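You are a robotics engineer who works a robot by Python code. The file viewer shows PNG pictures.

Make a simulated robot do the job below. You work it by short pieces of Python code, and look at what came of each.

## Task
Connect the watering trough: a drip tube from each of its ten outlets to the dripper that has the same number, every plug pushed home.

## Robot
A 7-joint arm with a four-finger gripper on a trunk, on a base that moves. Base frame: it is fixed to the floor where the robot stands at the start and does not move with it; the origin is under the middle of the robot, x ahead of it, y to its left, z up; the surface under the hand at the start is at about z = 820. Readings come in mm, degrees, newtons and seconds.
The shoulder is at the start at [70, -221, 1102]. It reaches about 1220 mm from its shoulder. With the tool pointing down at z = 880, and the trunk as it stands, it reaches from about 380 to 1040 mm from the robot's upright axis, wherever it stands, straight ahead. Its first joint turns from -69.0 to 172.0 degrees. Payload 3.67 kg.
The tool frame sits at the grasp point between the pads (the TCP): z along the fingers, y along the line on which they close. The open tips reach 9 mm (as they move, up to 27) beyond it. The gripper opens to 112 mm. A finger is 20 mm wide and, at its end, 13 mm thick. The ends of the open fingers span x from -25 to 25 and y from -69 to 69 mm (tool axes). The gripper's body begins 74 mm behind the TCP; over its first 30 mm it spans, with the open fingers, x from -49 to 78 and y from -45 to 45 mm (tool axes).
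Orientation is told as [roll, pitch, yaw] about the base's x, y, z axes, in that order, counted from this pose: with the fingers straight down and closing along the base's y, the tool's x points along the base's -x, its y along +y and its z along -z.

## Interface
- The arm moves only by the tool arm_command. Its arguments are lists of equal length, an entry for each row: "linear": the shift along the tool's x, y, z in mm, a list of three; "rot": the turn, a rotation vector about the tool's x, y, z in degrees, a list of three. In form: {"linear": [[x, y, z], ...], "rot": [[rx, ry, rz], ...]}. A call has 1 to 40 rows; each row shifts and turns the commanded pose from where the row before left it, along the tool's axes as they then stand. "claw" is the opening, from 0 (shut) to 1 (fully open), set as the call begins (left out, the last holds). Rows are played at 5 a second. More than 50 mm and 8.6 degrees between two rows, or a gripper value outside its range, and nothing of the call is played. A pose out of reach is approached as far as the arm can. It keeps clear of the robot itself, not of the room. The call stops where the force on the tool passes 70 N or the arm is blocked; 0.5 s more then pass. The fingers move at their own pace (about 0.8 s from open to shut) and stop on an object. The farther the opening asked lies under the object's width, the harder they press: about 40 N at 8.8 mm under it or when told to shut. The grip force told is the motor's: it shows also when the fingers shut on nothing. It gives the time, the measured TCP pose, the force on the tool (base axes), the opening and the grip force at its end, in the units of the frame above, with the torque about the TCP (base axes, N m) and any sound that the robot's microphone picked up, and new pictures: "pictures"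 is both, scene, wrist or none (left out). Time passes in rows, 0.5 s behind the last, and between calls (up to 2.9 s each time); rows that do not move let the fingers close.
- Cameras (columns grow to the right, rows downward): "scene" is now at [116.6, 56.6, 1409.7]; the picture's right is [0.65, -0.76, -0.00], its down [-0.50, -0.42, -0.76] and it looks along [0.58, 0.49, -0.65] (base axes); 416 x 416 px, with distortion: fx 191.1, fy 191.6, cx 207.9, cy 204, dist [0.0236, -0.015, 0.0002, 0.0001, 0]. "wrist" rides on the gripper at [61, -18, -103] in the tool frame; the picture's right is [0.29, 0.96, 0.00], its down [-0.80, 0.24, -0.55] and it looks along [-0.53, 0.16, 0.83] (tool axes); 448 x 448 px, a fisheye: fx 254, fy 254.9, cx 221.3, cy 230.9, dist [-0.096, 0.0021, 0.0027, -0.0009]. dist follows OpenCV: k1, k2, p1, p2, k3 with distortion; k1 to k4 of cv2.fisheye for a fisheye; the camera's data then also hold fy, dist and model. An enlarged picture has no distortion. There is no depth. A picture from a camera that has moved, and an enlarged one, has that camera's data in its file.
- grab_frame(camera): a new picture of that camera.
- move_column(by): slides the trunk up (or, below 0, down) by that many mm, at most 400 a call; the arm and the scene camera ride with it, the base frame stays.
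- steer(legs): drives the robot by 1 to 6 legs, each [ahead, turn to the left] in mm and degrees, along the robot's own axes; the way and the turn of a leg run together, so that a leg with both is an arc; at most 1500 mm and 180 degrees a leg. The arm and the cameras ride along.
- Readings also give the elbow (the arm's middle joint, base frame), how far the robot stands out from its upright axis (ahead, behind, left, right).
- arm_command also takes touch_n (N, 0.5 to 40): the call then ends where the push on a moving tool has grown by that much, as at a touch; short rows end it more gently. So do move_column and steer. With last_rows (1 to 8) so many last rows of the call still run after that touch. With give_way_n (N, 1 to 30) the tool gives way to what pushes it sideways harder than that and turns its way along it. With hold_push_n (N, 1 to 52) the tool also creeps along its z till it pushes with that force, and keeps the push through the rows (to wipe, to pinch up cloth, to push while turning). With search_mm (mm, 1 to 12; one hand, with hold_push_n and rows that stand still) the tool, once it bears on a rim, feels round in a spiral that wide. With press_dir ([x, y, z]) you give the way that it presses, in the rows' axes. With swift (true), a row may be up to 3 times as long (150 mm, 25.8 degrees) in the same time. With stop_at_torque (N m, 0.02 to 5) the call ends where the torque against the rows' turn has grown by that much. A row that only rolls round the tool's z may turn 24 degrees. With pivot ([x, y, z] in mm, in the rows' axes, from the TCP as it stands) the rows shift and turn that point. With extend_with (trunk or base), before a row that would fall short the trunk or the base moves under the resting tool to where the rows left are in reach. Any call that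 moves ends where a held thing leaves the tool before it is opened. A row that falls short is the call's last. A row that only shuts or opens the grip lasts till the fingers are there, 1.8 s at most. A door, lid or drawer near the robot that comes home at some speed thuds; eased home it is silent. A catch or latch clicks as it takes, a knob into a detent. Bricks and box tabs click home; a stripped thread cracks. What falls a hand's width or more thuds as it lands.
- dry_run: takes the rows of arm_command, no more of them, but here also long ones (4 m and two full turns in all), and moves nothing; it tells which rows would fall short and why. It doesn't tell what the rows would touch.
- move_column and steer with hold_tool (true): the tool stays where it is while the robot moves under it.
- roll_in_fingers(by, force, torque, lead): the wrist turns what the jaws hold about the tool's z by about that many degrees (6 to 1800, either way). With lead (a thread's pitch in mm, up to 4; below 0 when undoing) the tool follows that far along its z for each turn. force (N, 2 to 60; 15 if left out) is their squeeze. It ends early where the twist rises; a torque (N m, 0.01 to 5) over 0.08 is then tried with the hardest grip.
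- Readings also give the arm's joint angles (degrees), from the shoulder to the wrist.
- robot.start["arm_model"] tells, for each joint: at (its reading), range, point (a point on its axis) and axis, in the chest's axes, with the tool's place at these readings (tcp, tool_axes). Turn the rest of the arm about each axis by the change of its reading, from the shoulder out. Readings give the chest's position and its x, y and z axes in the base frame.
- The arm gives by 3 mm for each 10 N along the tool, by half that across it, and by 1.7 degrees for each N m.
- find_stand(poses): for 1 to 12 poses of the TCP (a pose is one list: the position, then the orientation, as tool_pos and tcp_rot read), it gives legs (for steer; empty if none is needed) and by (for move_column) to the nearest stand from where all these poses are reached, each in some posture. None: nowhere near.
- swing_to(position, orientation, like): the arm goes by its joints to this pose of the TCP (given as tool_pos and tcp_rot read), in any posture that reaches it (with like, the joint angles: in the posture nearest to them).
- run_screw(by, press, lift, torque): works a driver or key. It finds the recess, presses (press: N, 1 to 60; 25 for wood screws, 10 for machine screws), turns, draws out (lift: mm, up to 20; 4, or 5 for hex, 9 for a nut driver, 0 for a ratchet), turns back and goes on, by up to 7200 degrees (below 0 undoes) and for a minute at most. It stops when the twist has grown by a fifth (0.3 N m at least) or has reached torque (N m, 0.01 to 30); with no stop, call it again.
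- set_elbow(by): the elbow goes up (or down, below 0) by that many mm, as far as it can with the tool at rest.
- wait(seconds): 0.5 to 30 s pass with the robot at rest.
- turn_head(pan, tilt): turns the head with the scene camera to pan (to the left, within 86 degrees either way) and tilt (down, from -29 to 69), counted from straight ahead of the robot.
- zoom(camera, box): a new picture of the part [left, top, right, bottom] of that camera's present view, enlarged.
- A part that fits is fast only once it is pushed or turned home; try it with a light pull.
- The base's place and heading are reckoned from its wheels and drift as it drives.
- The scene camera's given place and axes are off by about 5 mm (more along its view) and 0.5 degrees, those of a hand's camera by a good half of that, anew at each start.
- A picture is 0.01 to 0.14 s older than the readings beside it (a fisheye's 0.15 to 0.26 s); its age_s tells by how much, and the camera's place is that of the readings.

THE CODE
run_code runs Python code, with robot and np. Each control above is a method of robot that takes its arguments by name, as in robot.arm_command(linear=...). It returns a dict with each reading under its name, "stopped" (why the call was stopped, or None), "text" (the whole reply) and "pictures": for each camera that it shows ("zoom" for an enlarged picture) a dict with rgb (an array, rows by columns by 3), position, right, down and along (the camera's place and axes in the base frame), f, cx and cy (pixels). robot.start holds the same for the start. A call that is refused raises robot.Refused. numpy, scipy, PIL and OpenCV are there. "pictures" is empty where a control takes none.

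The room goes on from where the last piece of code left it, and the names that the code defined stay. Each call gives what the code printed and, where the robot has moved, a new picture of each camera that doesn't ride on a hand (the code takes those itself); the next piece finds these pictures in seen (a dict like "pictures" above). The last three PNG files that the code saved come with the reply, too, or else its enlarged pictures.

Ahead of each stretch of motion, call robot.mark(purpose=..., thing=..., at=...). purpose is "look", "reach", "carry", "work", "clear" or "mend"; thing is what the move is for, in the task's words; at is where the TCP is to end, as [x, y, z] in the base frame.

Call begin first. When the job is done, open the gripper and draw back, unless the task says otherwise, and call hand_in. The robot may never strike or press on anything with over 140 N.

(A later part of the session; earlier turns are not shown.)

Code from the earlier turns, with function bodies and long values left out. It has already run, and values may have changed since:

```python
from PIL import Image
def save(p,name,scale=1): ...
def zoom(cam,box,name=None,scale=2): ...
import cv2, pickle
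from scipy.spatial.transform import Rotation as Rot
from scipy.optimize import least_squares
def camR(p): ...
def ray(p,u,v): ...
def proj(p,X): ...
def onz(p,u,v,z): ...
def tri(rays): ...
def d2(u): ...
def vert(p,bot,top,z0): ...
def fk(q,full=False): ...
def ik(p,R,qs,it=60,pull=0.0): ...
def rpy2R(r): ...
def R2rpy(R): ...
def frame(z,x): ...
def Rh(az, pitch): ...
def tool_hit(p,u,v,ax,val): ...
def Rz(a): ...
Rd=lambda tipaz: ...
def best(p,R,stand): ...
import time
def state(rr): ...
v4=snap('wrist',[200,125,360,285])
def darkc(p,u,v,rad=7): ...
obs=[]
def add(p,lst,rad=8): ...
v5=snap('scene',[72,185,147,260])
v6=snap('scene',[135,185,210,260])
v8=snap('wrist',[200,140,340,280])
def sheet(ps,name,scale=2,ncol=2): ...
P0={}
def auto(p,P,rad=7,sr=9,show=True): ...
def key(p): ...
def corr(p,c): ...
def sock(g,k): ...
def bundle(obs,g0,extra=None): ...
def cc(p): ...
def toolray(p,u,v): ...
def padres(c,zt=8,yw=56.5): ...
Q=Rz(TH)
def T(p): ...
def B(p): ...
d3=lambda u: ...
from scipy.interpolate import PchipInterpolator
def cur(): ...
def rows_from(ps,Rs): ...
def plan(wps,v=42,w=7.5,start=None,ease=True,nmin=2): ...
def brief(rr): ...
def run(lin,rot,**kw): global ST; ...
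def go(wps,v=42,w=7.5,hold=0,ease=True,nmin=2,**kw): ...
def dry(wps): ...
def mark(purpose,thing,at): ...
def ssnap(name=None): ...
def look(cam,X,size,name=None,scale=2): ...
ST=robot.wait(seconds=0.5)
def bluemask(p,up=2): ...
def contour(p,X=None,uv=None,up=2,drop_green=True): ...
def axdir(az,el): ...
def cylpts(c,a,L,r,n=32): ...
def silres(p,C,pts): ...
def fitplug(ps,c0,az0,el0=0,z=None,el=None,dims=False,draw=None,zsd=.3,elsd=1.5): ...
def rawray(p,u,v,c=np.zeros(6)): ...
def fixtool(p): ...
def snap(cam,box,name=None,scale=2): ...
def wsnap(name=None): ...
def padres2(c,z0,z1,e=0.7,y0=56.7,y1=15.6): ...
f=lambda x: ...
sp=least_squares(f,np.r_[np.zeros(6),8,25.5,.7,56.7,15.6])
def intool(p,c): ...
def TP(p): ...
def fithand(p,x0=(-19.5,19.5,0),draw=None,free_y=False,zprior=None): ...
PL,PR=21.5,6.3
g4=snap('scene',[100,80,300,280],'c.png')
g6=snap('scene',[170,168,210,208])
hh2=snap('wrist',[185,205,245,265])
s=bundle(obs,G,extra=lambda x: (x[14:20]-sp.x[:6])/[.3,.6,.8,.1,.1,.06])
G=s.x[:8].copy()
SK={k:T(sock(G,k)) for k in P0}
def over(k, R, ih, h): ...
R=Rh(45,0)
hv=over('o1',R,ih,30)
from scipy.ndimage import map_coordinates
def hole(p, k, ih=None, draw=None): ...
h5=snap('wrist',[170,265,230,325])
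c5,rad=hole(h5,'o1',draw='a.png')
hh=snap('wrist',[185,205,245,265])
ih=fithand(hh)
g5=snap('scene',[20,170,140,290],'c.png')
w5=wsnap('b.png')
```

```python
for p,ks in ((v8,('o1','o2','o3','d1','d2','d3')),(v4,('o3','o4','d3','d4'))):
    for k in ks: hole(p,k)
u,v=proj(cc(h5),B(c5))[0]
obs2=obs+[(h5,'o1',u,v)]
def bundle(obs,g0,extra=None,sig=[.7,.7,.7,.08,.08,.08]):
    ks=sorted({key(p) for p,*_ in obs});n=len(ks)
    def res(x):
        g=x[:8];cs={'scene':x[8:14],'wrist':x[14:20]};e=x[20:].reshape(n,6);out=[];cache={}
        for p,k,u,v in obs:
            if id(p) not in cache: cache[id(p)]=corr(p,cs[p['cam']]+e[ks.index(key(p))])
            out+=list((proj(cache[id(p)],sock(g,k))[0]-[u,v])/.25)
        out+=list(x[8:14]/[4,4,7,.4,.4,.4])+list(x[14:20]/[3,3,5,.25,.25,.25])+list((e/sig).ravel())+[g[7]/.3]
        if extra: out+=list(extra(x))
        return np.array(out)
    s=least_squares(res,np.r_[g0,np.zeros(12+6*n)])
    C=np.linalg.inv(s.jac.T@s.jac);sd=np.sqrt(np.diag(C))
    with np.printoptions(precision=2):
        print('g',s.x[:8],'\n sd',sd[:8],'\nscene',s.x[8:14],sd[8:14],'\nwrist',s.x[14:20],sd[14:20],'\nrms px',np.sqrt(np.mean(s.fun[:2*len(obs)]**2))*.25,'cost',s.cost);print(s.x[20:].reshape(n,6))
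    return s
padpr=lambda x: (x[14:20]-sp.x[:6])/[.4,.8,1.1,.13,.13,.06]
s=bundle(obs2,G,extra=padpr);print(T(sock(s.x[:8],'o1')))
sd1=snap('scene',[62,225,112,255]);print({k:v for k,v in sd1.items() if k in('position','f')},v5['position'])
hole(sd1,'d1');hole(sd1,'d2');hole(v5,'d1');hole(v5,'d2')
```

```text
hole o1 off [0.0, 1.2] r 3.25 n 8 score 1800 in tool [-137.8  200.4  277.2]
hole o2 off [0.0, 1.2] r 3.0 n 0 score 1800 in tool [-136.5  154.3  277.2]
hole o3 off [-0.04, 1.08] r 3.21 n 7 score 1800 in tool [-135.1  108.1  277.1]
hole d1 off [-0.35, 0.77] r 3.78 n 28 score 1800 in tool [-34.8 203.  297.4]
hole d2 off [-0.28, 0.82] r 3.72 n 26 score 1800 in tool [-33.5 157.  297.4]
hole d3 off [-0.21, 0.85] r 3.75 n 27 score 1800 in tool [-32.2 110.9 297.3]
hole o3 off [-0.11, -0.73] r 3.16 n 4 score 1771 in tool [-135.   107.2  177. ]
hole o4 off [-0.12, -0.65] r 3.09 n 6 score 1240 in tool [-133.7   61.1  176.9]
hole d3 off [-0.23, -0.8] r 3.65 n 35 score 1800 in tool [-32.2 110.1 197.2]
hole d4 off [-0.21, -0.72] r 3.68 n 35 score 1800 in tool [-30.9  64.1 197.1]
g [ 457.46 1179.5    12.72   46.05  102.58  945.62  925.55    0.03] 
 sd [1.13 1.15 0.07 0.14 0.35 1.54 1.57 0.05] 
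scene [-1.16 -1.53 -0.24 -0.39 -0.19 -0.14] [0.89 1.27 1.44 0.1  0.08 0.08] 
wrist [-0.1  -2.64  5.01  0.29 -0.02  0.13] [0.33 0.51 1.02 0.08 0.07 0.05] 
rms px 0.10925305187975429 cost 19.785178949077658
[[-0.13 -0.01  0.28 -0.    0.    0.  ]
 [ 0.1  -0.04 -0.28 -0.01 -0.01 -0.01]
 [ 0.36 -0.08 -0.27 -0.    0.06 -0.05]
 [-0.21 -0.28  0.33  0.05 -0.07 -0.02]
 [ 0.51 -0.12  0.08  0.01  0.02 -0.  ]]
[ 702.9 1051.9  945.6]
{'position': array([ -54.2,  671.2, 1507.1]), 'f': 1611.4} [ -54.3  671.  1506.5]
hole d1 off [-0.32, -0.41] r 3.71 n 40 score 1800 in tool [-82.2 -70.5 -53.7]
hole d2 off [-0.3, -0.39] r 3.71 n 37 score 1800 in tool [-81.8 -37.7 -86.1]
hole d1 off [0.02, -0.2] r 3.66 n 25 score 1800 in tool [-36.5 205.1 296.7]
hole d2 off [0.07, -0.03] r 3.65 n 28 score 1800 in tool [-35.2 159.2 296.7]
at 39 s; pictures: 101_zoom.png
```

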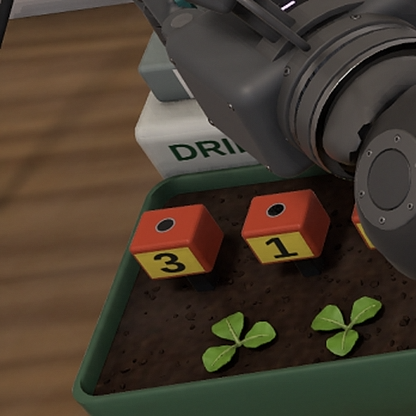

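```python
CS={'scene':s.x[8:14].copy(),'wrist':s.x[14:20].copy()};G=s.x[:8].copy();SK={k:T(sock(G,k)) for k in P0};obs=obs2
c5,rad=hole(h5,'o1');ih=fithand(hh2);ih=fithand(hh)
def rel(d,n=1,hold=0,**kw): return run([[a/n for a in map(float,d)]]*n+[[0,0,0]]*hold,[[0,0,0]]*(n+hold),**kw)
rel([-17,1,-3],3,hold=1)
```

```text
hole o1 off [-0.65, 0.15] r 3.57 n 60 score 1800 in tool [-60.9   1.4  16.8]
in hand x,z,pitch,y,yaw [-17.9  19.7   0.1  -0.3  -0.5] med 0.39 153
in hand x,z,pitch,y,yaw [-18.7  20.9   0.3   0.   -1.5] med 0.79 243
t=40.2 pos=[ 688.  1036.1  989.5] z=[0.71, 0.71, 0.0] F=[-0.6 -1.3  0.8] w=12.9 gf=28.9 q=[102, 0, 52, 103, 160, -62, -44] stop=None
    ["joints allow a turn about the tool's z of: [290.0, -140.0]"]
at 40 s; pictures: scene
```

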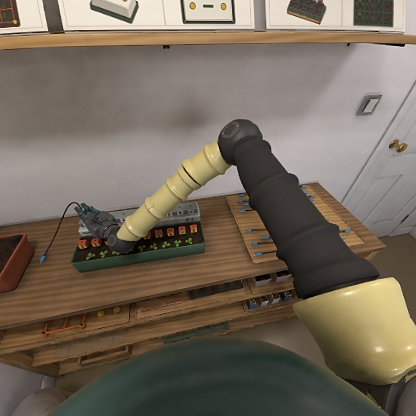

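```python
h6=snap('wrist',[175,235,235,295]);c6,rad=hole(h6,'o1',draw='a.png');print(TP(h6)[0]);g6=look('scene',SK['o1']+[-60,-40,10],70,'b.png')
```

```text
hole o1 off [-0.67, -2.21] r 3.51 n 45 score 1669 in tool [-43.2   0.8  18.9]
[ 688.4 1036.5  988.7]
at 40 s; pictures: a.png, b.png
```

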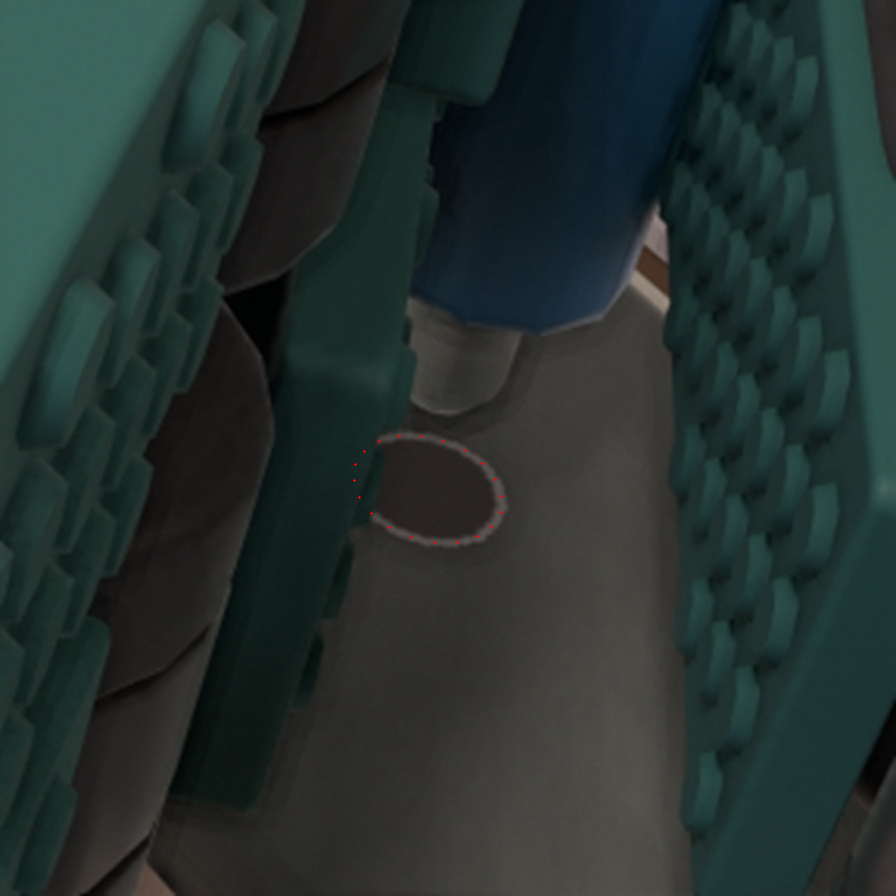

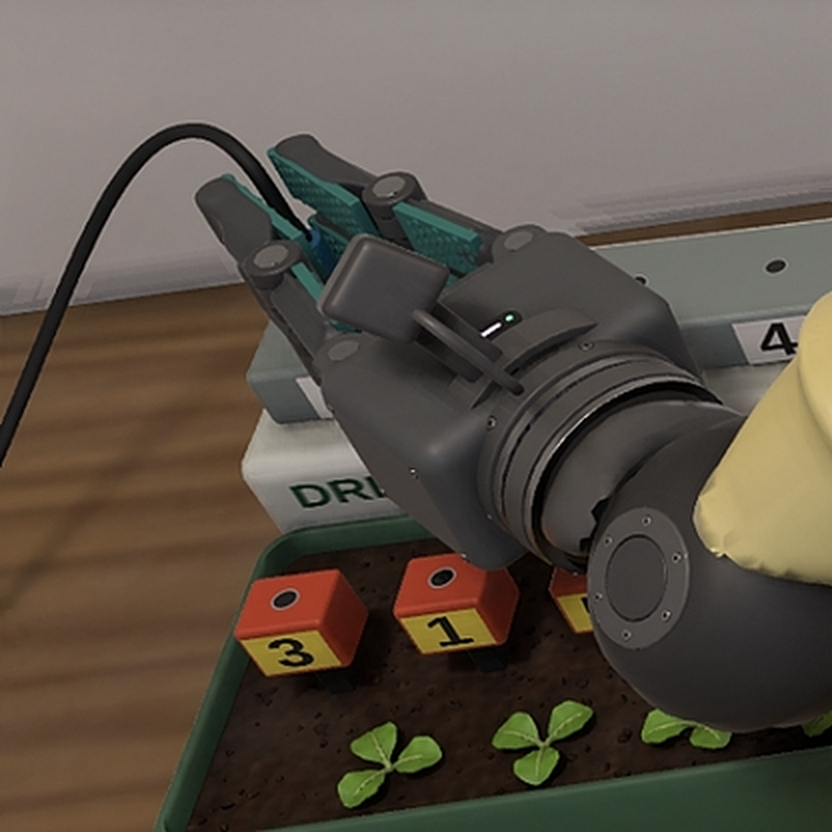

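```python
mark('work','drip tube 1 plug into outlet 1',cur()[0]+[0,0,-15])
rel([-18,0.5,0],12,touch_n=8)
h7=snap('wrist',[175,215,245,285],'a.png')
```

```text
t=41.8 pos=[ 688.4 1035.   983.9] z=[0.71, 0.71, 0.0] F=[-1.3  0.1  0.7] w=12.9 gf=29.2 q=[102, 0, 52, 102, 160, -62, -44] stop=stopped in row 6: the force on the tool changed by as much as was asked; the commanded pose now lies on the row's line, as far along as the tool got
    ["joints allow a turn about the tool's z of: [290.0, -140.0]", "stopped in row 6: the force on the tool changed by as much as was asked; the commanded pose now lies on the row's line, as far along as the tool got"]
at 42 s; pictures: scene, a.png
```

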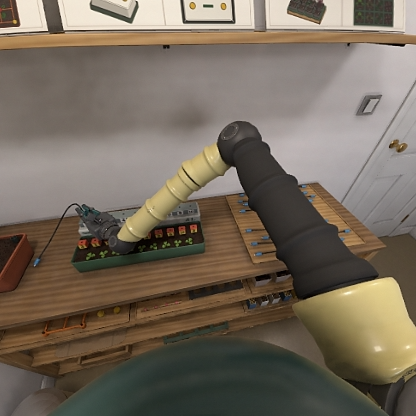

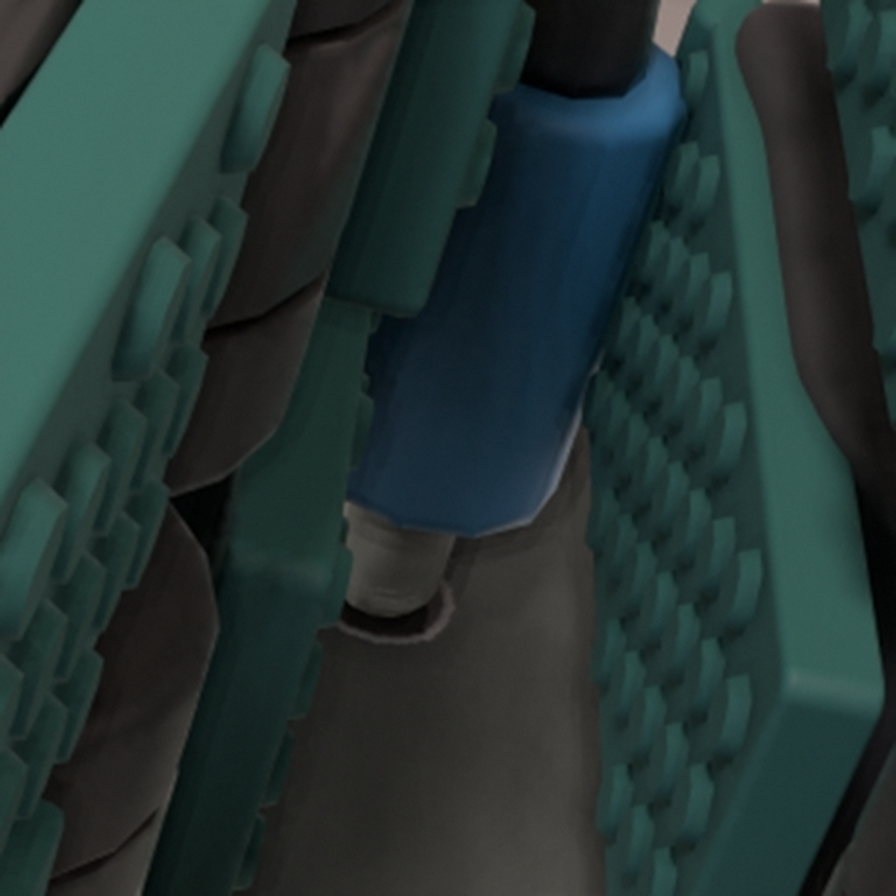

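```python
h7=snap('wrist',[190,247,220,277]);c7,rad=hole(h7,'o1',draw='a.png');print(TP(h7)[0])
hh3=snap('wrist',[185,205,245,265]);fithand(hh3,draw='b.png')
# tip outline in tool frame, on the plane y=0
for k,p in (('h6',h6),):
    for u,v in ((450,414),(412,385),(517,345),(505,380),(462,350)):
        o,d=toolray(p,d2(u),d2(v));print(u,v,o+d*(20-o[2])/d[2])
print(ST['ft_force'],ST['ft_torque'])
```

```text
hole o1 off [-0.42, -2.21] r 3.47 n 31 score 1183 in tool [-37.4   0.1  18.7]
[ 689.4 1036.2  982.9]
in hand x,z,pitch,y,yaw [-18.4  20.3  -1.6   0.   -0.5] med 0.5 285
450 414 [-39.4   0.9  20. ]
412 385 [-38.3  -1.2  20. ]
517 345 [-34.6   2.7  20. ]
505 380 [-36.8   2.8  20. ]
462 350 [-35.6   0.4  20. ]
[-1.3, -0.2, 0.7] [0.02, 0.02, -0.03]
at 42 s; pictures: a.png, b.png
```

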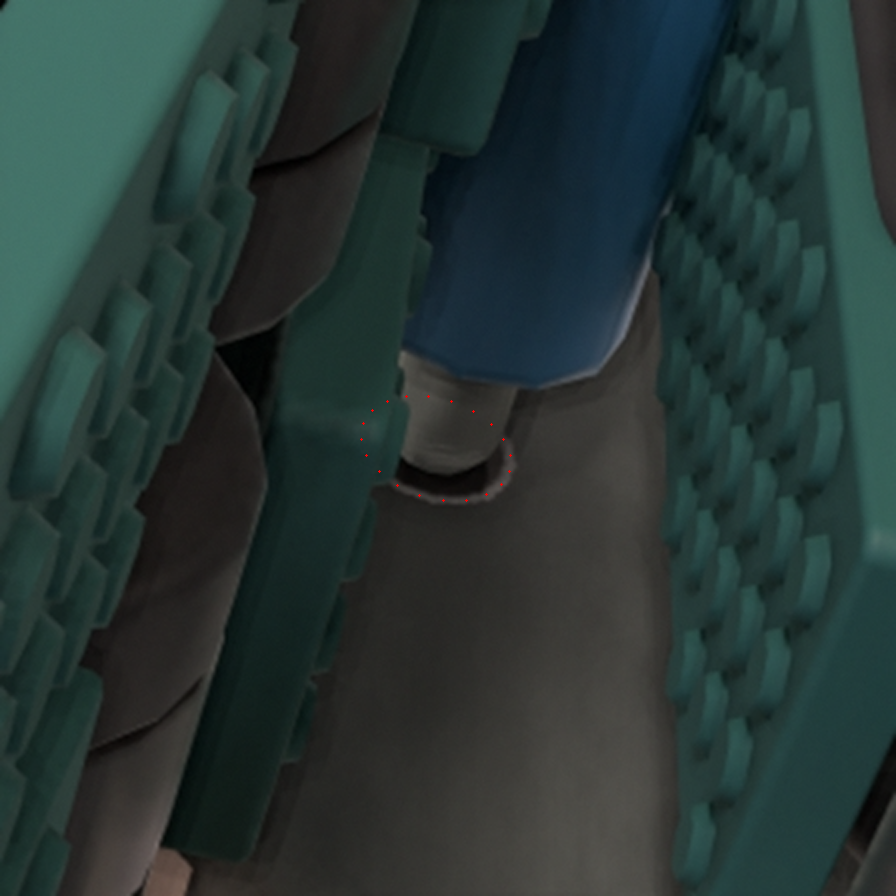

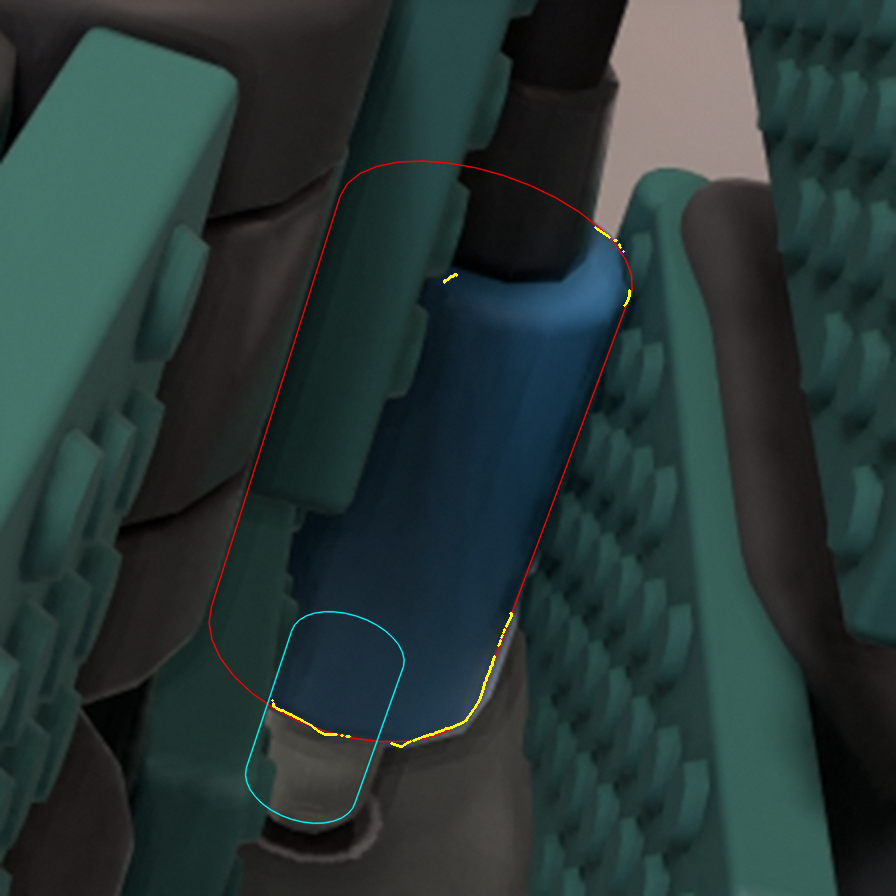

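```python
run([[0,0,0]]*5,[[0,0,0]]*5,hold_push_n=18,search_mm=2.5,press_dir=[-1,0,0])
print(ST['text'])
h8=snap('wrist',[175,215,245,285],'a.png')
```

```text
t=46.2 pos=[ 688.4 1035.2  973.5] z=[0.69, 0.72, -0.02] F=[-2.1 -0.8  1.2] w=12.9 gf=29.7 q=[101, 0, 51, 102, 159, -61, -44] stop=stopped in row 5: it sank and bears again, or is held from two sides; the commanded pose is now the measured one
    ['mean force: [0.89, 0.29, 8.05]', "joints allow a turn about the tool's z of: [290.0, -150.0]", 'the tool went since the first touch: [0.0, -0.5, -8.2]', 'heard: snap', 'stopped in row 5: it sank and bears again, or is held from two sides; the commanded pose is now the measured one']
t: 46.2
tool_pos: [446.9, 1160.1, 973.5]
tcp_rot: [1.7, 89.1, -119.5]
ft_force: [-1.9, -1.2, 1.2]
mean force: [0.89, 0.29, 8.05]
ft_torque: [-0.04, 0.05, 0.04]
grip_width: 12.9
gripper_force: 29.7
joint angles: [101.3, 0.2, 51.3, 101.8, 158.6, -60.9, -43.6]
elbow: [427.2, 609.5, 1281.7]
joints allow a turn about the tool's z of: [290.0, -150.0]
the tool went since the first touch: [0.0, -0.5, -8.2]
trunk travel left (down, up): [-649.0, 191.0]
robot x, y, heading: [-190.9, 655.5, 14.4]
stands out: [773.0, 280.0, 364.0, 304.0]
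chest position: [-189.0, 655.3, 1201.1]
chest axes: [[0.9691, 0.2468, 0.0002], [-0.2468, 0.9691, 0.0004], [-0.0001, -0.0004, 1.0]]
head pan, tilt: [-12.1, 42.0]
heard: snap
stopped in row 5: it sank and bears again, or is held from two sides; the commanded pose is now the measured one
at 46 s; pictures: scene, a.png
```

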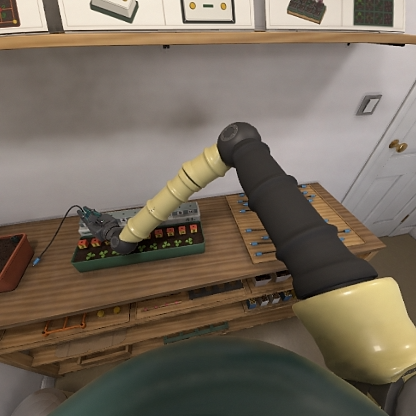

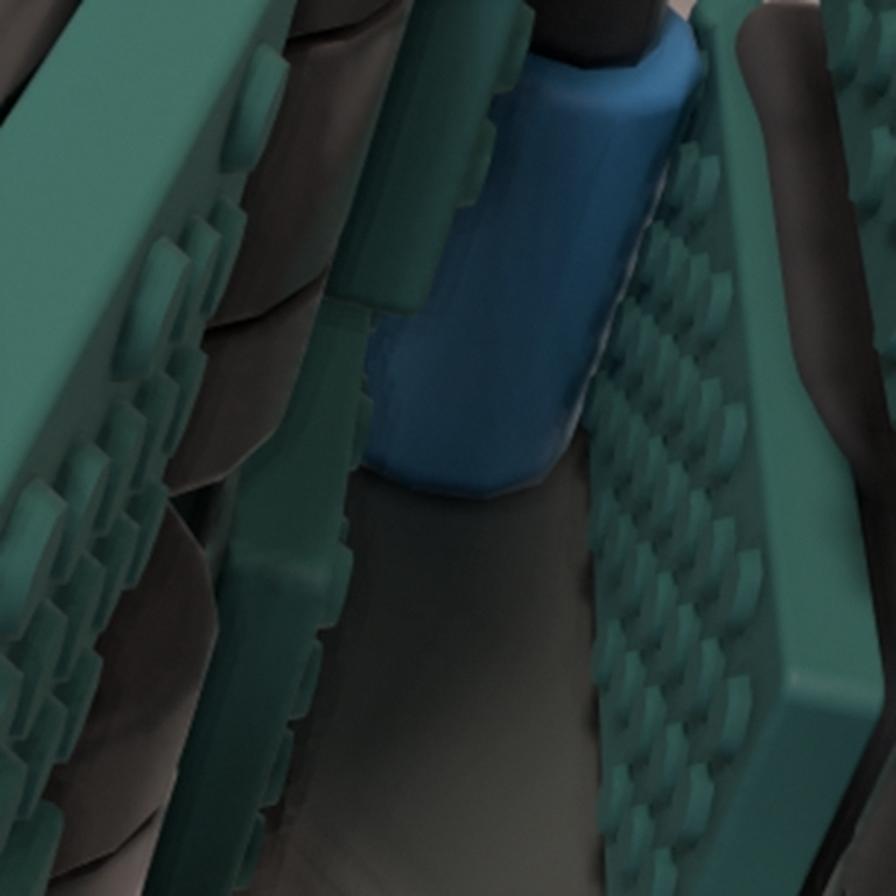

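```python
mark('work','check drip tube 1 plug in outlet 1',cur()[0]+[0,0,1])
rel([2.5,0,0],3,touch_n=3)
h9=snap('wrist',[175,215,245,285],'a.png')
p=ssnap();X=T(onz(cc(p),37,262,826));print(X)
s2=look('scene',X,36);c,az,el=fitplug([s2],X,160,z=826,el=-3,elsd=5,draw='b.png')
w6=wsnap('c.png');print('pot',T(onz(cc(g5),d2(100),d2(580),820)),T(onz(cc(g5),d2(0),d2(770),820)),T(onz(cc(g5),d2(52),d2(450),910)))
```

```text
t=47.5 pos=[ 688.4 1035.1  973.5] z=[0.69, 0.72, -0.01] F=[-1.7 -0.1 -0.5] w=12.9 gf=28.8 q=[101, 0, 51, 102, 159, -61, -44] stop=stopped in row 3: the force on the tool changed by as much as was asked; the commanded pose now lies on the row's line, as far along as the tool got
    ["joints allow a turn about the tool's z of: [290.0, -150.0]", "stopped in row 3: the force on the tool changed by as much as was asked; the commanded pose now lies on the row's line, as far along as the tool got"]
[ 615.7 1261.7  826. ]
plug [ 619.9 1265.2  826. ] az,el [157.1 -11. ]  off [ 0.  -0.1] med [0.22]
pot [ 664.1 1296.9  820. ] [ 544.5 1293.   820. ] [ 688.2 1282.5  910. ]
at 47 s; pictures: scene, a.png, b.png, c.png
```

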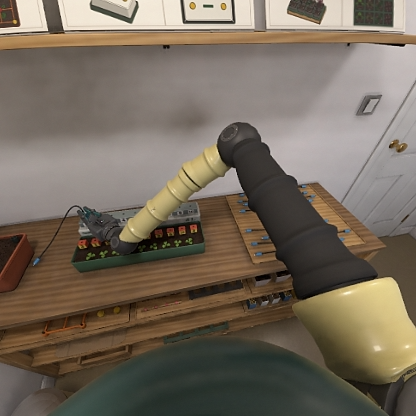

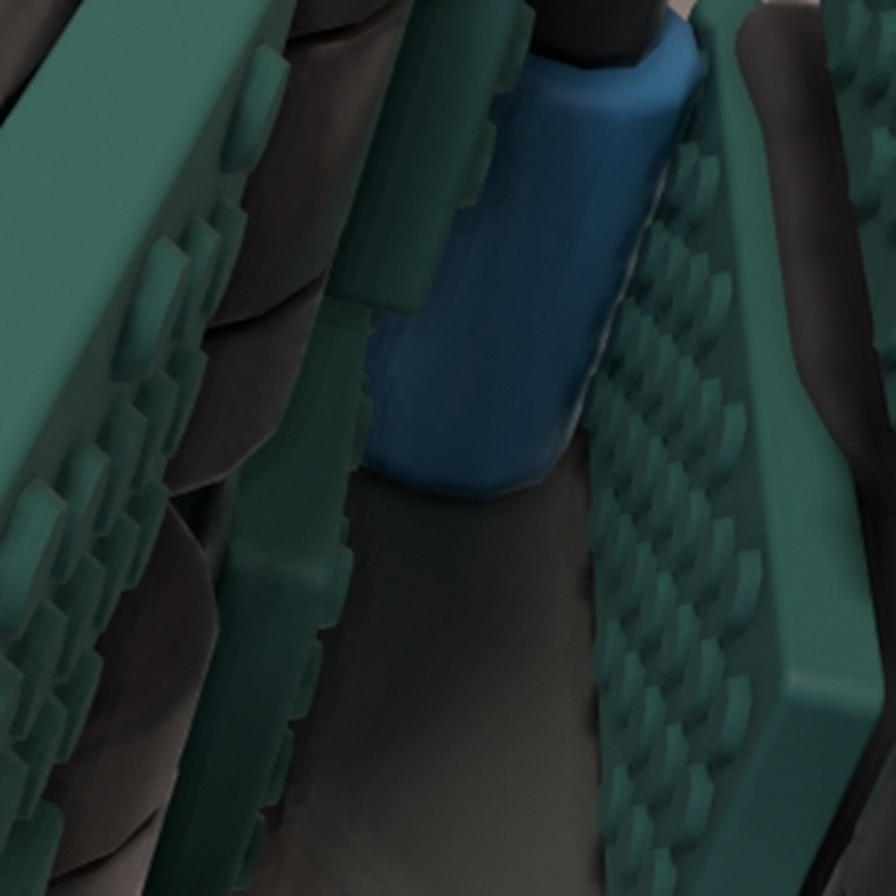

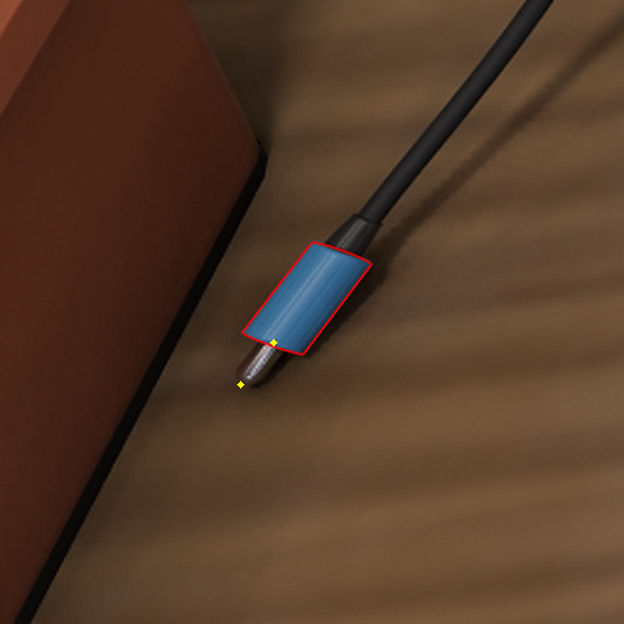

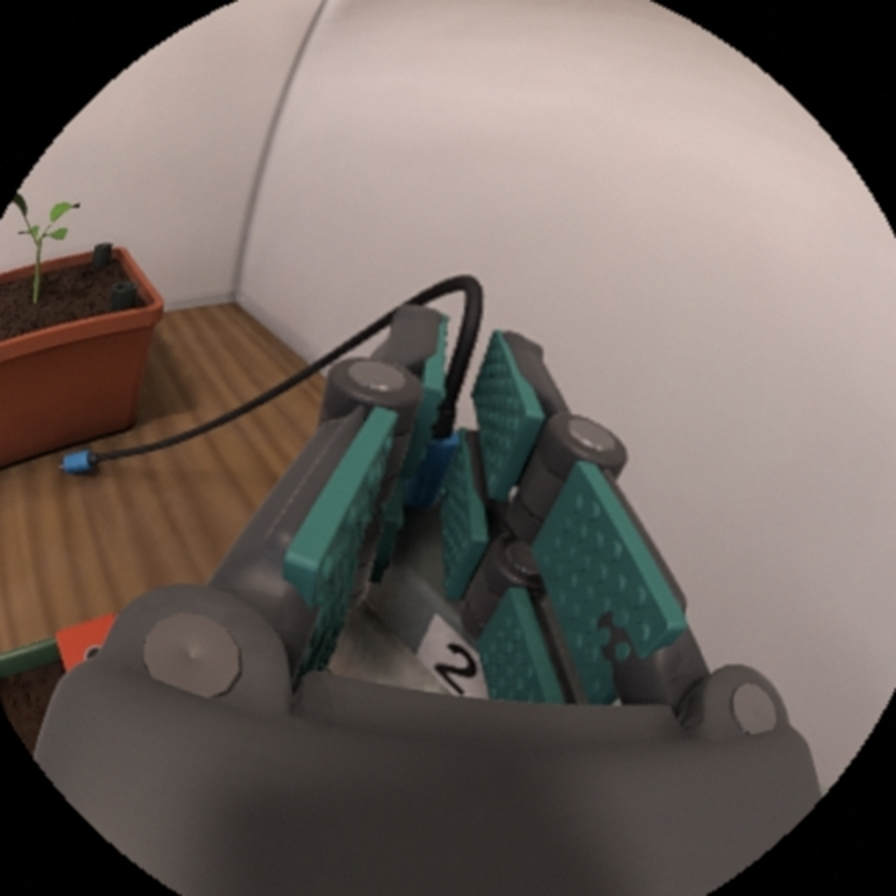

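```python
X,e=tri([ray(cc(w6),d2(161),d2(305)),ray(cc(g5),d2(52),d2(448))]);print('rim corner',T(X),e)
X,e=tri([ray(cc(w6),d2(134),d2(424)),ray(cc(g5),d2(100),d2(578))]);print('foot corner',T(X),e)
w6z=look('wrist',c,40);c,az,el=fitplug([s2,w6z],c,157,-10)
def Rp(az,el=0,roll=0):
    # tool square to a plug that points to (az,el); roll turns the tool about the plug's axis
    a=axdir(az,el);R=frame(np.array([0,0,-1.])-a*(-a[2]),-a)
    return Rot.from_rotvec(a*np.radians(roll)).as_matrix()@R
R=Rp(az,el,-25);print(R[:,2].round(2).tolist())
tg=c-R@np.array([-20,0,19.5])
dry([((655,1005,1020),Rh(45,10)),((600,1120,1060),Rh(20,55)),(tg-R[:,2]*70,R),(tg,R),(tg-R[:,2]*100,R),((560,1100,1050),Rh(10,30)),((582,1003,985),Rh(10,0))])
```

```text
rim corner [ 683.7 1275.1  920.6] [3.1654693271140935, 3.1654693271141126]
foot corner [ 671.  1303.2  817.4] [2.880050998382707, 2.8800509983822478]
plug [ 617.5 1268.1  824. ] az,el [156.8 -12.5]  off [-9.3 10.5  0.   0. ] med [0.32, 0.33]
[0.35, 0.31, -0.88]
would fall short: row 1, 2, 3, 4, 5, 6, 7 (row 1: joint 5 at its end (1 is at the shoulder); short by 38.0 mm and 6.0 degrees; another posture of the arm reaches the last pose; with extend_with the robot looks for a place from which the rows are in reach)
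at 47 s; pictures: scene, 123_zoom.png
```

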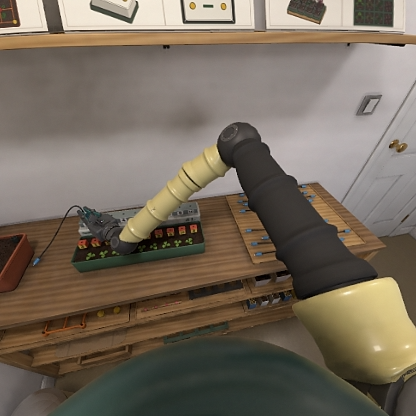

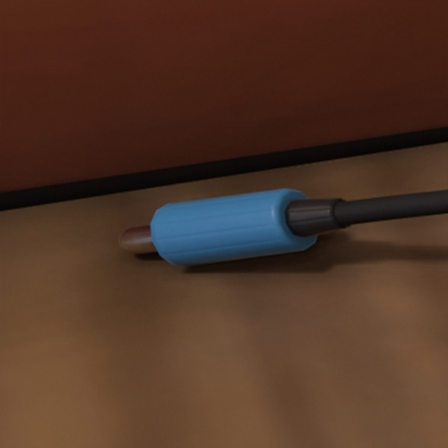

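```python
def chest(): return np.array(ST['chest position'],float),np.array(ST['chest axes'],float).T
def fkT(q,full=False):
    cp,cR=chest();o=fk(q,True)
    return (T(cp+cR@o[0]),Q.T@cR@o[1])+((T(cp+o[2]@cR.T),) if full else ())
def ikT(p,R,q,**kw):
    cp,cR=chest();return ik(cR.T@(B(p)-cp),cR.T@Q@R,q,**kw)
def qnow(): return np.array(ST['joint angles'],float)
print(fkT(qnow())[0],cur()[0])
def swingsim(qa,qb,n=8):
    for t in np.linspace(0,1,n+1):
        p,R,pts=fkT(qa+(qb-qa)*t,True);print(f'{t:.2f}',p,'tip',p+27*R[:,2],'z',R[:,2].round(2).tolist(),'wrist',pts[5],'elbow',pts[3])
p0,Rr=cur();ret=(p0-Rr[:,2]*30+[0,0,60],Rh(58,5))
dry([(p0-Rr[:,2]*14+[0,0,8],Rh(48,1)),ret])
qa,e=ikT(*ret,qnow());print(qa,e)
R=Rp(157,-11,-25);tg=c-R@np.array([-20,0,19.5]);hv=tg-R[:,2]*80
for seed in ([80,-10,70,70,100,50,60],[60,-10,90,70,60,50,90]):
    qb,e=ikT(hv,R,seed,pull=.1);print(qb,e,ikT(tg,R,qb))
swingsim(qa,qb)
# wrist ball size and wall
o,d=ray(cc(g4),d2(685),d2(348));o2,d_2=ray(cc(g4),d2(685),d2(462));tp,tR=TP(g4);wc=tp-222*tR[:,2];print('ball r',np.linalg.norm(np.cross(B(wc)-o,d)),np.linalg.norm(np.cross(B(wc)-o2,d_2)))
print('wall',T(onz(cc(g5),d2(20),d2(368),817)),T(onz(cc(g5),d2(380),d2(318),817)),T(onz(cc(v6),d2(1650-832),d2(137),817)))
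```

```text
[ 688.  1036.   972.4] [ 688.4 1035.1  973.5]
every row is in reach
[108.6   6.7  52.3 107.8 152.4 -46.1 -38.7] 4.388391759172456e-06
[ 88.8 -19.3  80.6  70.5  70.2  63.5 118.8] 0.000820209273974542 (array([ 82.2, -23. ,  78.8,  59.5,  67.6,  59.8, 113.4]), np.float64(10.50920555878767))
[ 86.4 -19.   83.3  70.5  67.3  65.8 117.8] 0.0005265532961468754 (array([ 80.8, -23. ,  80.7,  59.5,  65.6,  61.1, 112.7]), np.float64(5.147853438278734))
0.00 [ 667.5 1013.5 1033.9] tip [ 681.7 1036.3 1031.5] z [0.53, 0.84, -0.09] wrist [ 550.5  826.4 1053.1] elbow [ 535.3  444.9 1346.4]
0.12 [ 619.9 1083.7 1021.4] tip [ 627.9 1109.1 1017.2] z [0.3, 0.94, -0.16] wrist [ 553.8  875.1 1055.8] elbow [ 541.3  475.7 1324.3]
0.25 [ 576.3 1135.7 1003.1] tip [ 579.  1161.6  996.1] z [0.1, 0.96, -0.26] wrist [ 554.2  922.8 1060.4] elbow [ 544.5  506.3 1301.5]
0.38 [ 544.4 1172.7  980.4] tip [ 543.5 1197.5  969.8] z [-0.04, 0.92, -0.39] wrist [ 552.3  968.9 1066.8] elbow [ 545.   536.5 1278.3]
0.50 [ 528.7 1198.8  956.4] tip [ 526.2 1221.5  941.9] z [-0.09, 0.84, -0.53] wrist [ 548.7 1012.7 1074.8] elbow [ 542.7  566.3 1255.1]
0.62 [ 529.9 1216.9  935. ] tip [ 528.2 1236.8  916.9] z [-0.06, 0.74, -0.67] wrist [ 544.2 1053.7 1084.1] elbow [ 537.7  595.6 1232.2]
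0.75 [ 546.1 1228.3  919.9] tip [ 546.9 1245.   898.7] z [0.03, 0.62, -0.79] wrist [ 539.5 1091.5 1094. ] elbow [ 530.1  624.3 1209.7]
0.88 [ 572.5 1232.6  913.5] tip [ 577.1 1245.6  890.3] z [0.17, 0.48, -0.86] wrist [ 535.1 1126.1 1104. ] elbow [ 519.9  652.3 1188. ]
1.00 [ 603.2 1228.4  916.4] tip [ 612.  1237.1  892.4] z [0.32, 0.32, -0.89] wrist [ 531.3 1157.2 1113.4] elbow [ 507.3  679.5 1167.4]
ball r 45.05996963213563 40.83251132421764
wall [ 864.  1436.3  817. ] [ 872.  1206.1  817. ] [894.3 520.8 817. ]
at 47 s; pictures: scene
```

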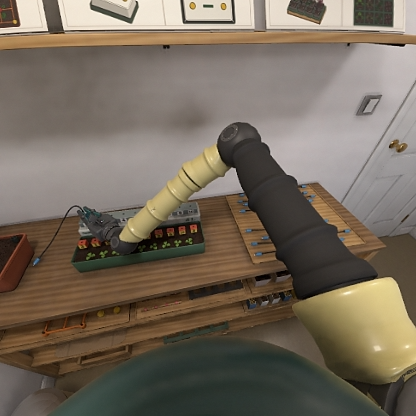

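```python
p0,Rr=cur();ret=(p0-Rr[:,2]*30+[0,0,80],Rh(60,8))
mark('clear','drip tube 1 plug in outlet 1',ret[0])
lin,rot=rows_from(*plan([(p0-Rr[:,2]*18+[0,0,10],Rh(48,1)),ret],v=25))
run([[0,0,0]]*2+lin,[[0,0,0]]*2+rot,claw=0.25)
```

```text
t=49.5 pos=[ 667.4 1014.2 1051.8] z=[0.5, 0.86, -0.14] F=[-0.6 -0.4  0.3] w=27.6 gf=0.1 q=[112, 7, 52, 108, 154, -41, -38] stop=None
    ["joints allow a turn about the tool's z of: [230.0, -90.0]"]
at 50 s; pictures: scene
```

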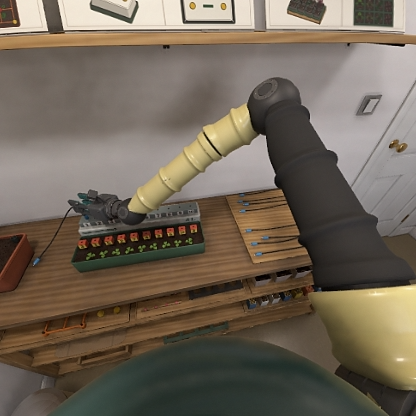

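```python
w7=wsnap('a.png');g7=snap('scene',[15,180,115,280],'b.png');h7=look('wrist',SK['o1']+[0,0,12],60,'c.png')
```

```text
at 50 s; pictures: a.png, b.png, c.png
```

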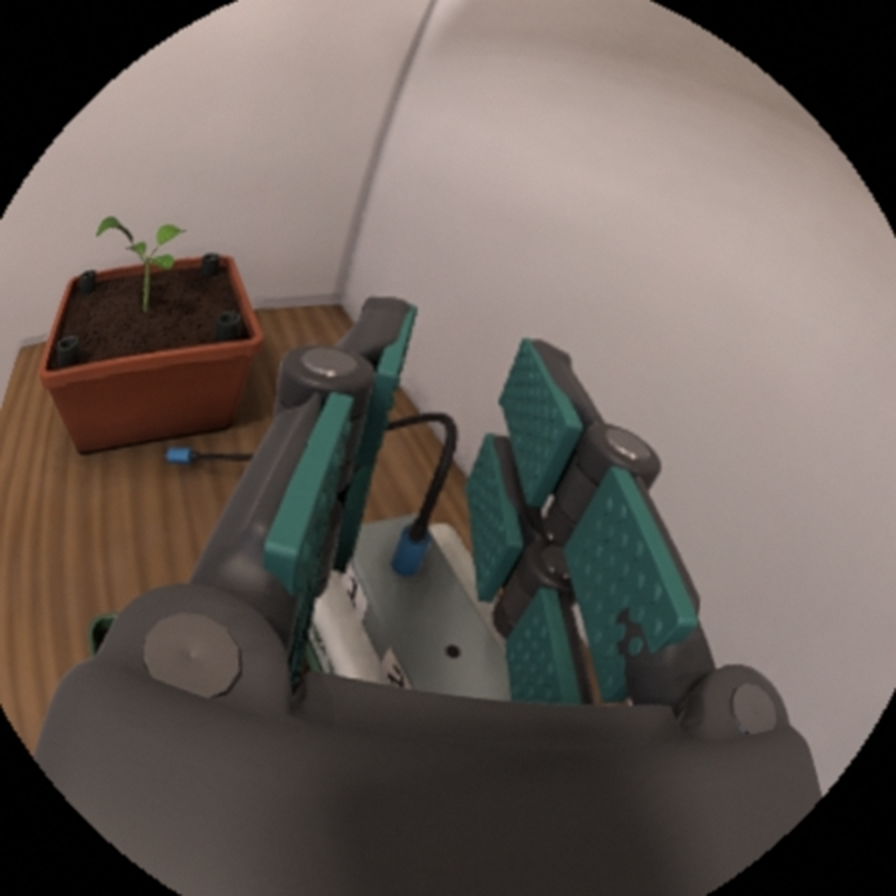

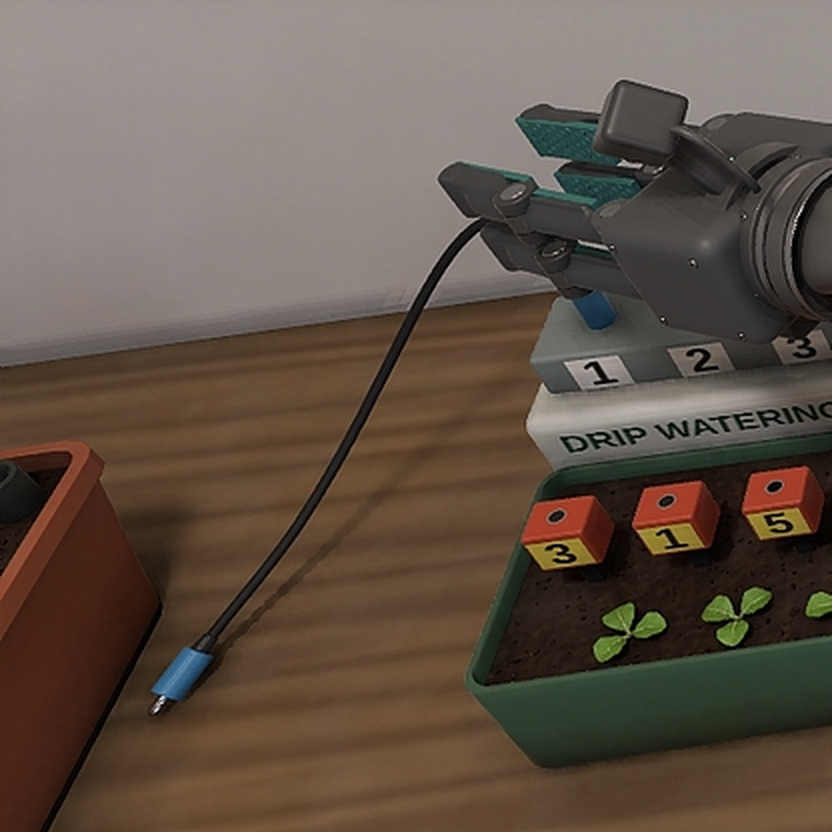

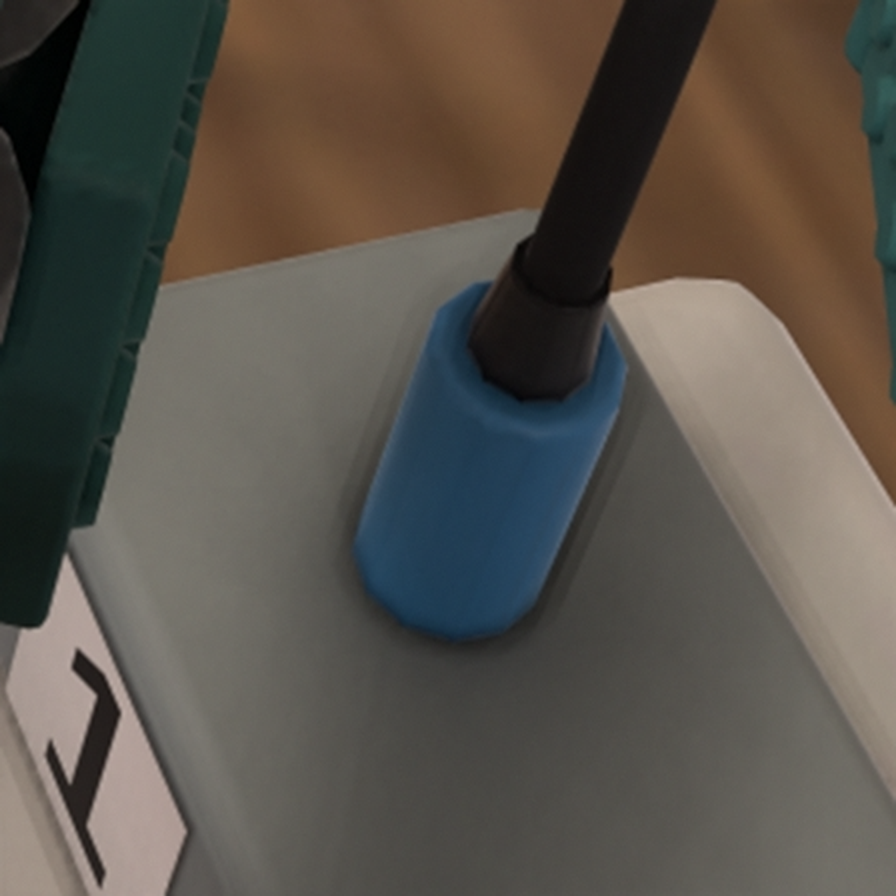

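```python
def tubetri(pa,la,pb,lb,k=d2):
    lb=np.array(lb,float);t=np.r_[0,np.cumsum(np.linalg.norm(np.diff(lb,axis=0),axis=1))];f=PchipInterpolator(t,lb);qb=f(np.linspace(0,t[-1],200));rb=[ray(cc(pb),k(u),k(v)) for u,v in qb];out=[]
    for u,v in la:
        ra=ray(cc(pa),k(u),k(v));X,e=min((tri([ra,b]) for b in rb),key=lambda r:r[1][0]);out.append(T(X));print((u,v),T(X),round(e[0],1))
    return np.array(out)
tb=tubetri(g7,[(207,643),(250,587),(300,520),(350,440),(400,345),(440,268),(480,225)],w6,[(100,459),(150,450),(200,433),(250,406),(300,377),(350,344),(400,314),(440,289),(468,280)])
for a,b in (((261,340),(103,462)),((229,426),(162,610))):
    X,e=tri([ray(cc(w7),d2(a[0]),d2(a[1])),ray(cc(g7),d2(b[0]),d2(b[1]))]);print(T(X),e)
print(T(onz(cc(w7),d2(42),d2(378),915)),T(onz(cc(w7),d2(261),d2(340),915)))
c,az,el=fitplug([look('scene',c,36),look('wrist',c,40)],c,157,-10)
for k in ('o2',): hole(look('wrist',SK[k],50),k)
fitplug([h7],SK['o1']+[0,0,11],0,-89)
```

```text
(207, 643) [ 634.7 1259.4  828.4] 0.2
(250, 587) [ 660.5 1247.5  834.6] 0.0
(300, 520) [ 684.8 1225.5  851.6] 0.0
(350, 440) [ 708.3 1197.4  879.8] 0.0
(400, 345) [ 730.6 1163.3  919.7] 0.2
(440, 268) [ 740.8 1130.8  957.7] 0.1
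(480, 225) [ 733.1 1097.   987.9] 0.0
[ 685.8 1282.1  915.9] [5.5809821536445705, 5.580982153644651]
[ 666.5 1298.8  820.9] [1.7291183926073288, 1.729118392607627]
[ 494.3 1279.8  915. ] [ 690.2 1293.3  915. ]
plug [ 616.6 1268.1  822.4] az,el [149.1 -18.3]  off [-7.6 15.8 -0.   0. ] med [0.27, 0.25]
hole o2 off [1.89, -2.03] r 3.6 n 60 score 1800 in tool [-103.8   35.3   23.3]
plug [ 704.3 1049.8  956.4] az,el [ 29.5 -89.4]  off [-0. -0.] med [0.31]
at 50 s; pictures: 135_zoom.png, 137_zoom.png, 139_zoom.png
```

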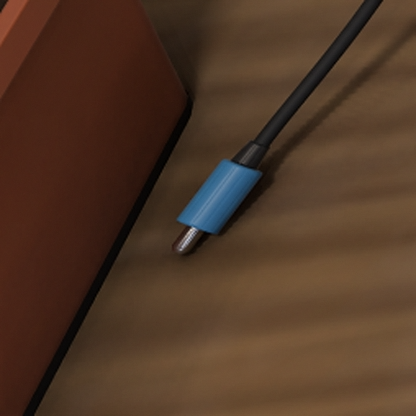

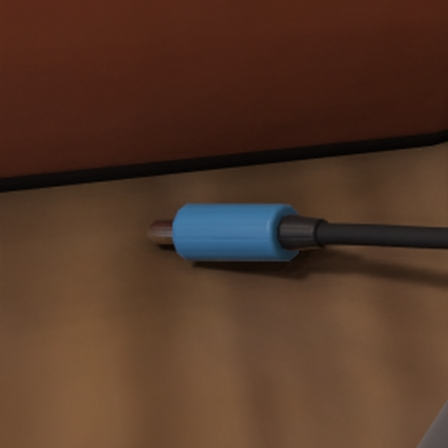

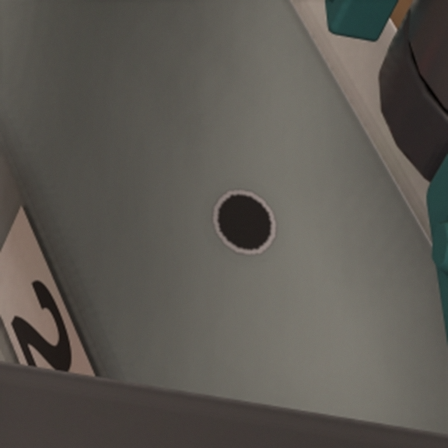

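```python
qa=qnow()
Rs_=Rp(140,-25,-18);X=np.array([688,1222,855.]);tg=X-Rs_@np.array([0,0,5.]);hv=tg-Rs_[:,2]*75;print(Rs_[:,2].round(2).tolist(),tg,hv)
for seed in ([80,-15,80,70,70,60,110],):
    qb,e=ikT(hv,Rs_,seed,pull=.1);print(qb,e,ikT(tg,Rs_,qb))
Rs_=Rp(140,-8,-20);tg=X-Rs_@np.array([0,0,5.]);hv=tg-Rs_[:,2]*75;print(Rs_[:,2].round(2).tolist(),tg,hv)
qb,e=ikT(hv,Rs_,qb,pull=.1);print(qb,e,ikT(tg,Rs_,qb))
swingsim(qa,qb)
```

```text
[0.51, -0.02, -0.86] [ 685.5 1222.1  859.3] [ 647.5 1223.7  924. ]
[ 87.5 -23.   81.2  56.5  61.6  82.9 126.4] 116.54197463388483 (array([ 77.5, -23. ,  86. ,  48.5,  49.8,  81.4, 120. ]), np.float64(141.33893772263968))
[0.32, 0.18, -0.93] [ 686.4 1221.1  859.7] [ 662.4 1207.8  929.4]
[ 90.  -21.5  81.3  60.2  76.   70.4 126.1] 0.00018814532723213356 (array([ 82.6, -23. ,  81.5,  50.9,  70.8,  68. , 121.1]), np.float64(37.38105176117999))
0.00 [ 669.3 1014.  1052.4] tip [ 682.7 1037.1 1048.6] z [0.5, 0.86, -0.14] wrist [ 559.4  824.3 1084. ] elbow [ 526.3  441.2 1373.7]
0.12 [ 636.4 1081.5 1038.5] tip [ 644.2 1106.6 1032.5] z [0.29, 0.93, -0.22] wrist [ 571.6  875.4 1087.4] elbow [ 533.5  475.2 1352.3]
0.25 [ 607.8 1132.7 1019. ] tip [ 611.2 1158.  1010.1] z [0.12, 0.93, -0.33] wrist [ 580.2  925.6 1092.6] elbow [ 537.7  509.  1330.1]
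0.38 [ 589.6 1170.1  996.1] tip [ 590.1 1194.   983.5] z [0.02, 0.88, -0.47] wrist [ 585.6  974.1 1099.3] elbow [ 538.8  542.5 1307.2]
0.50 [ 584.8 1196.2  972.8] tip [ 584.3 1217.7  956.4] z [-0.02, 0.8, -0.61] wrist [ 588.8 1020.1 1107. ] elbow [ 536.7  575.4 1284.1]
0.62 [ 593.3 1212.9  952.3] tip [ 593.7 1231.1  932.4] z [0.01, 0.68, -0.74] wrist [ 590.4 1062.9 1115.3] elbow [ 531.6  607.8 1261.1]
0.75 [ 612.5 1220.5  937.5] tip [ 615.1 1235.   914.8] z [0.1, 0.54, -0.84] wrist [ 591.  1102.  1123.3] elbow [ 523.4  639.4 1238.5]
0.88 [ 637.4 1219.   929.8] tip [ 643.1 1229.   905.3] z [0.21, 0.37, -0.91] wrist [ 591.3 1137.2 1130.4] elbow [ 512.3  670.2 1216.7]
1.00 [ 662.4 1207.8  929.4] tip [ 671.1 1212.6  904.3] z [0.32, 0.18, -0.93] wrist [ 591.5 1168.4 1135.5] elbow [ 498.5  699.9 1195.9]
at 50 s; pictures: none, as the robot has not moved
```

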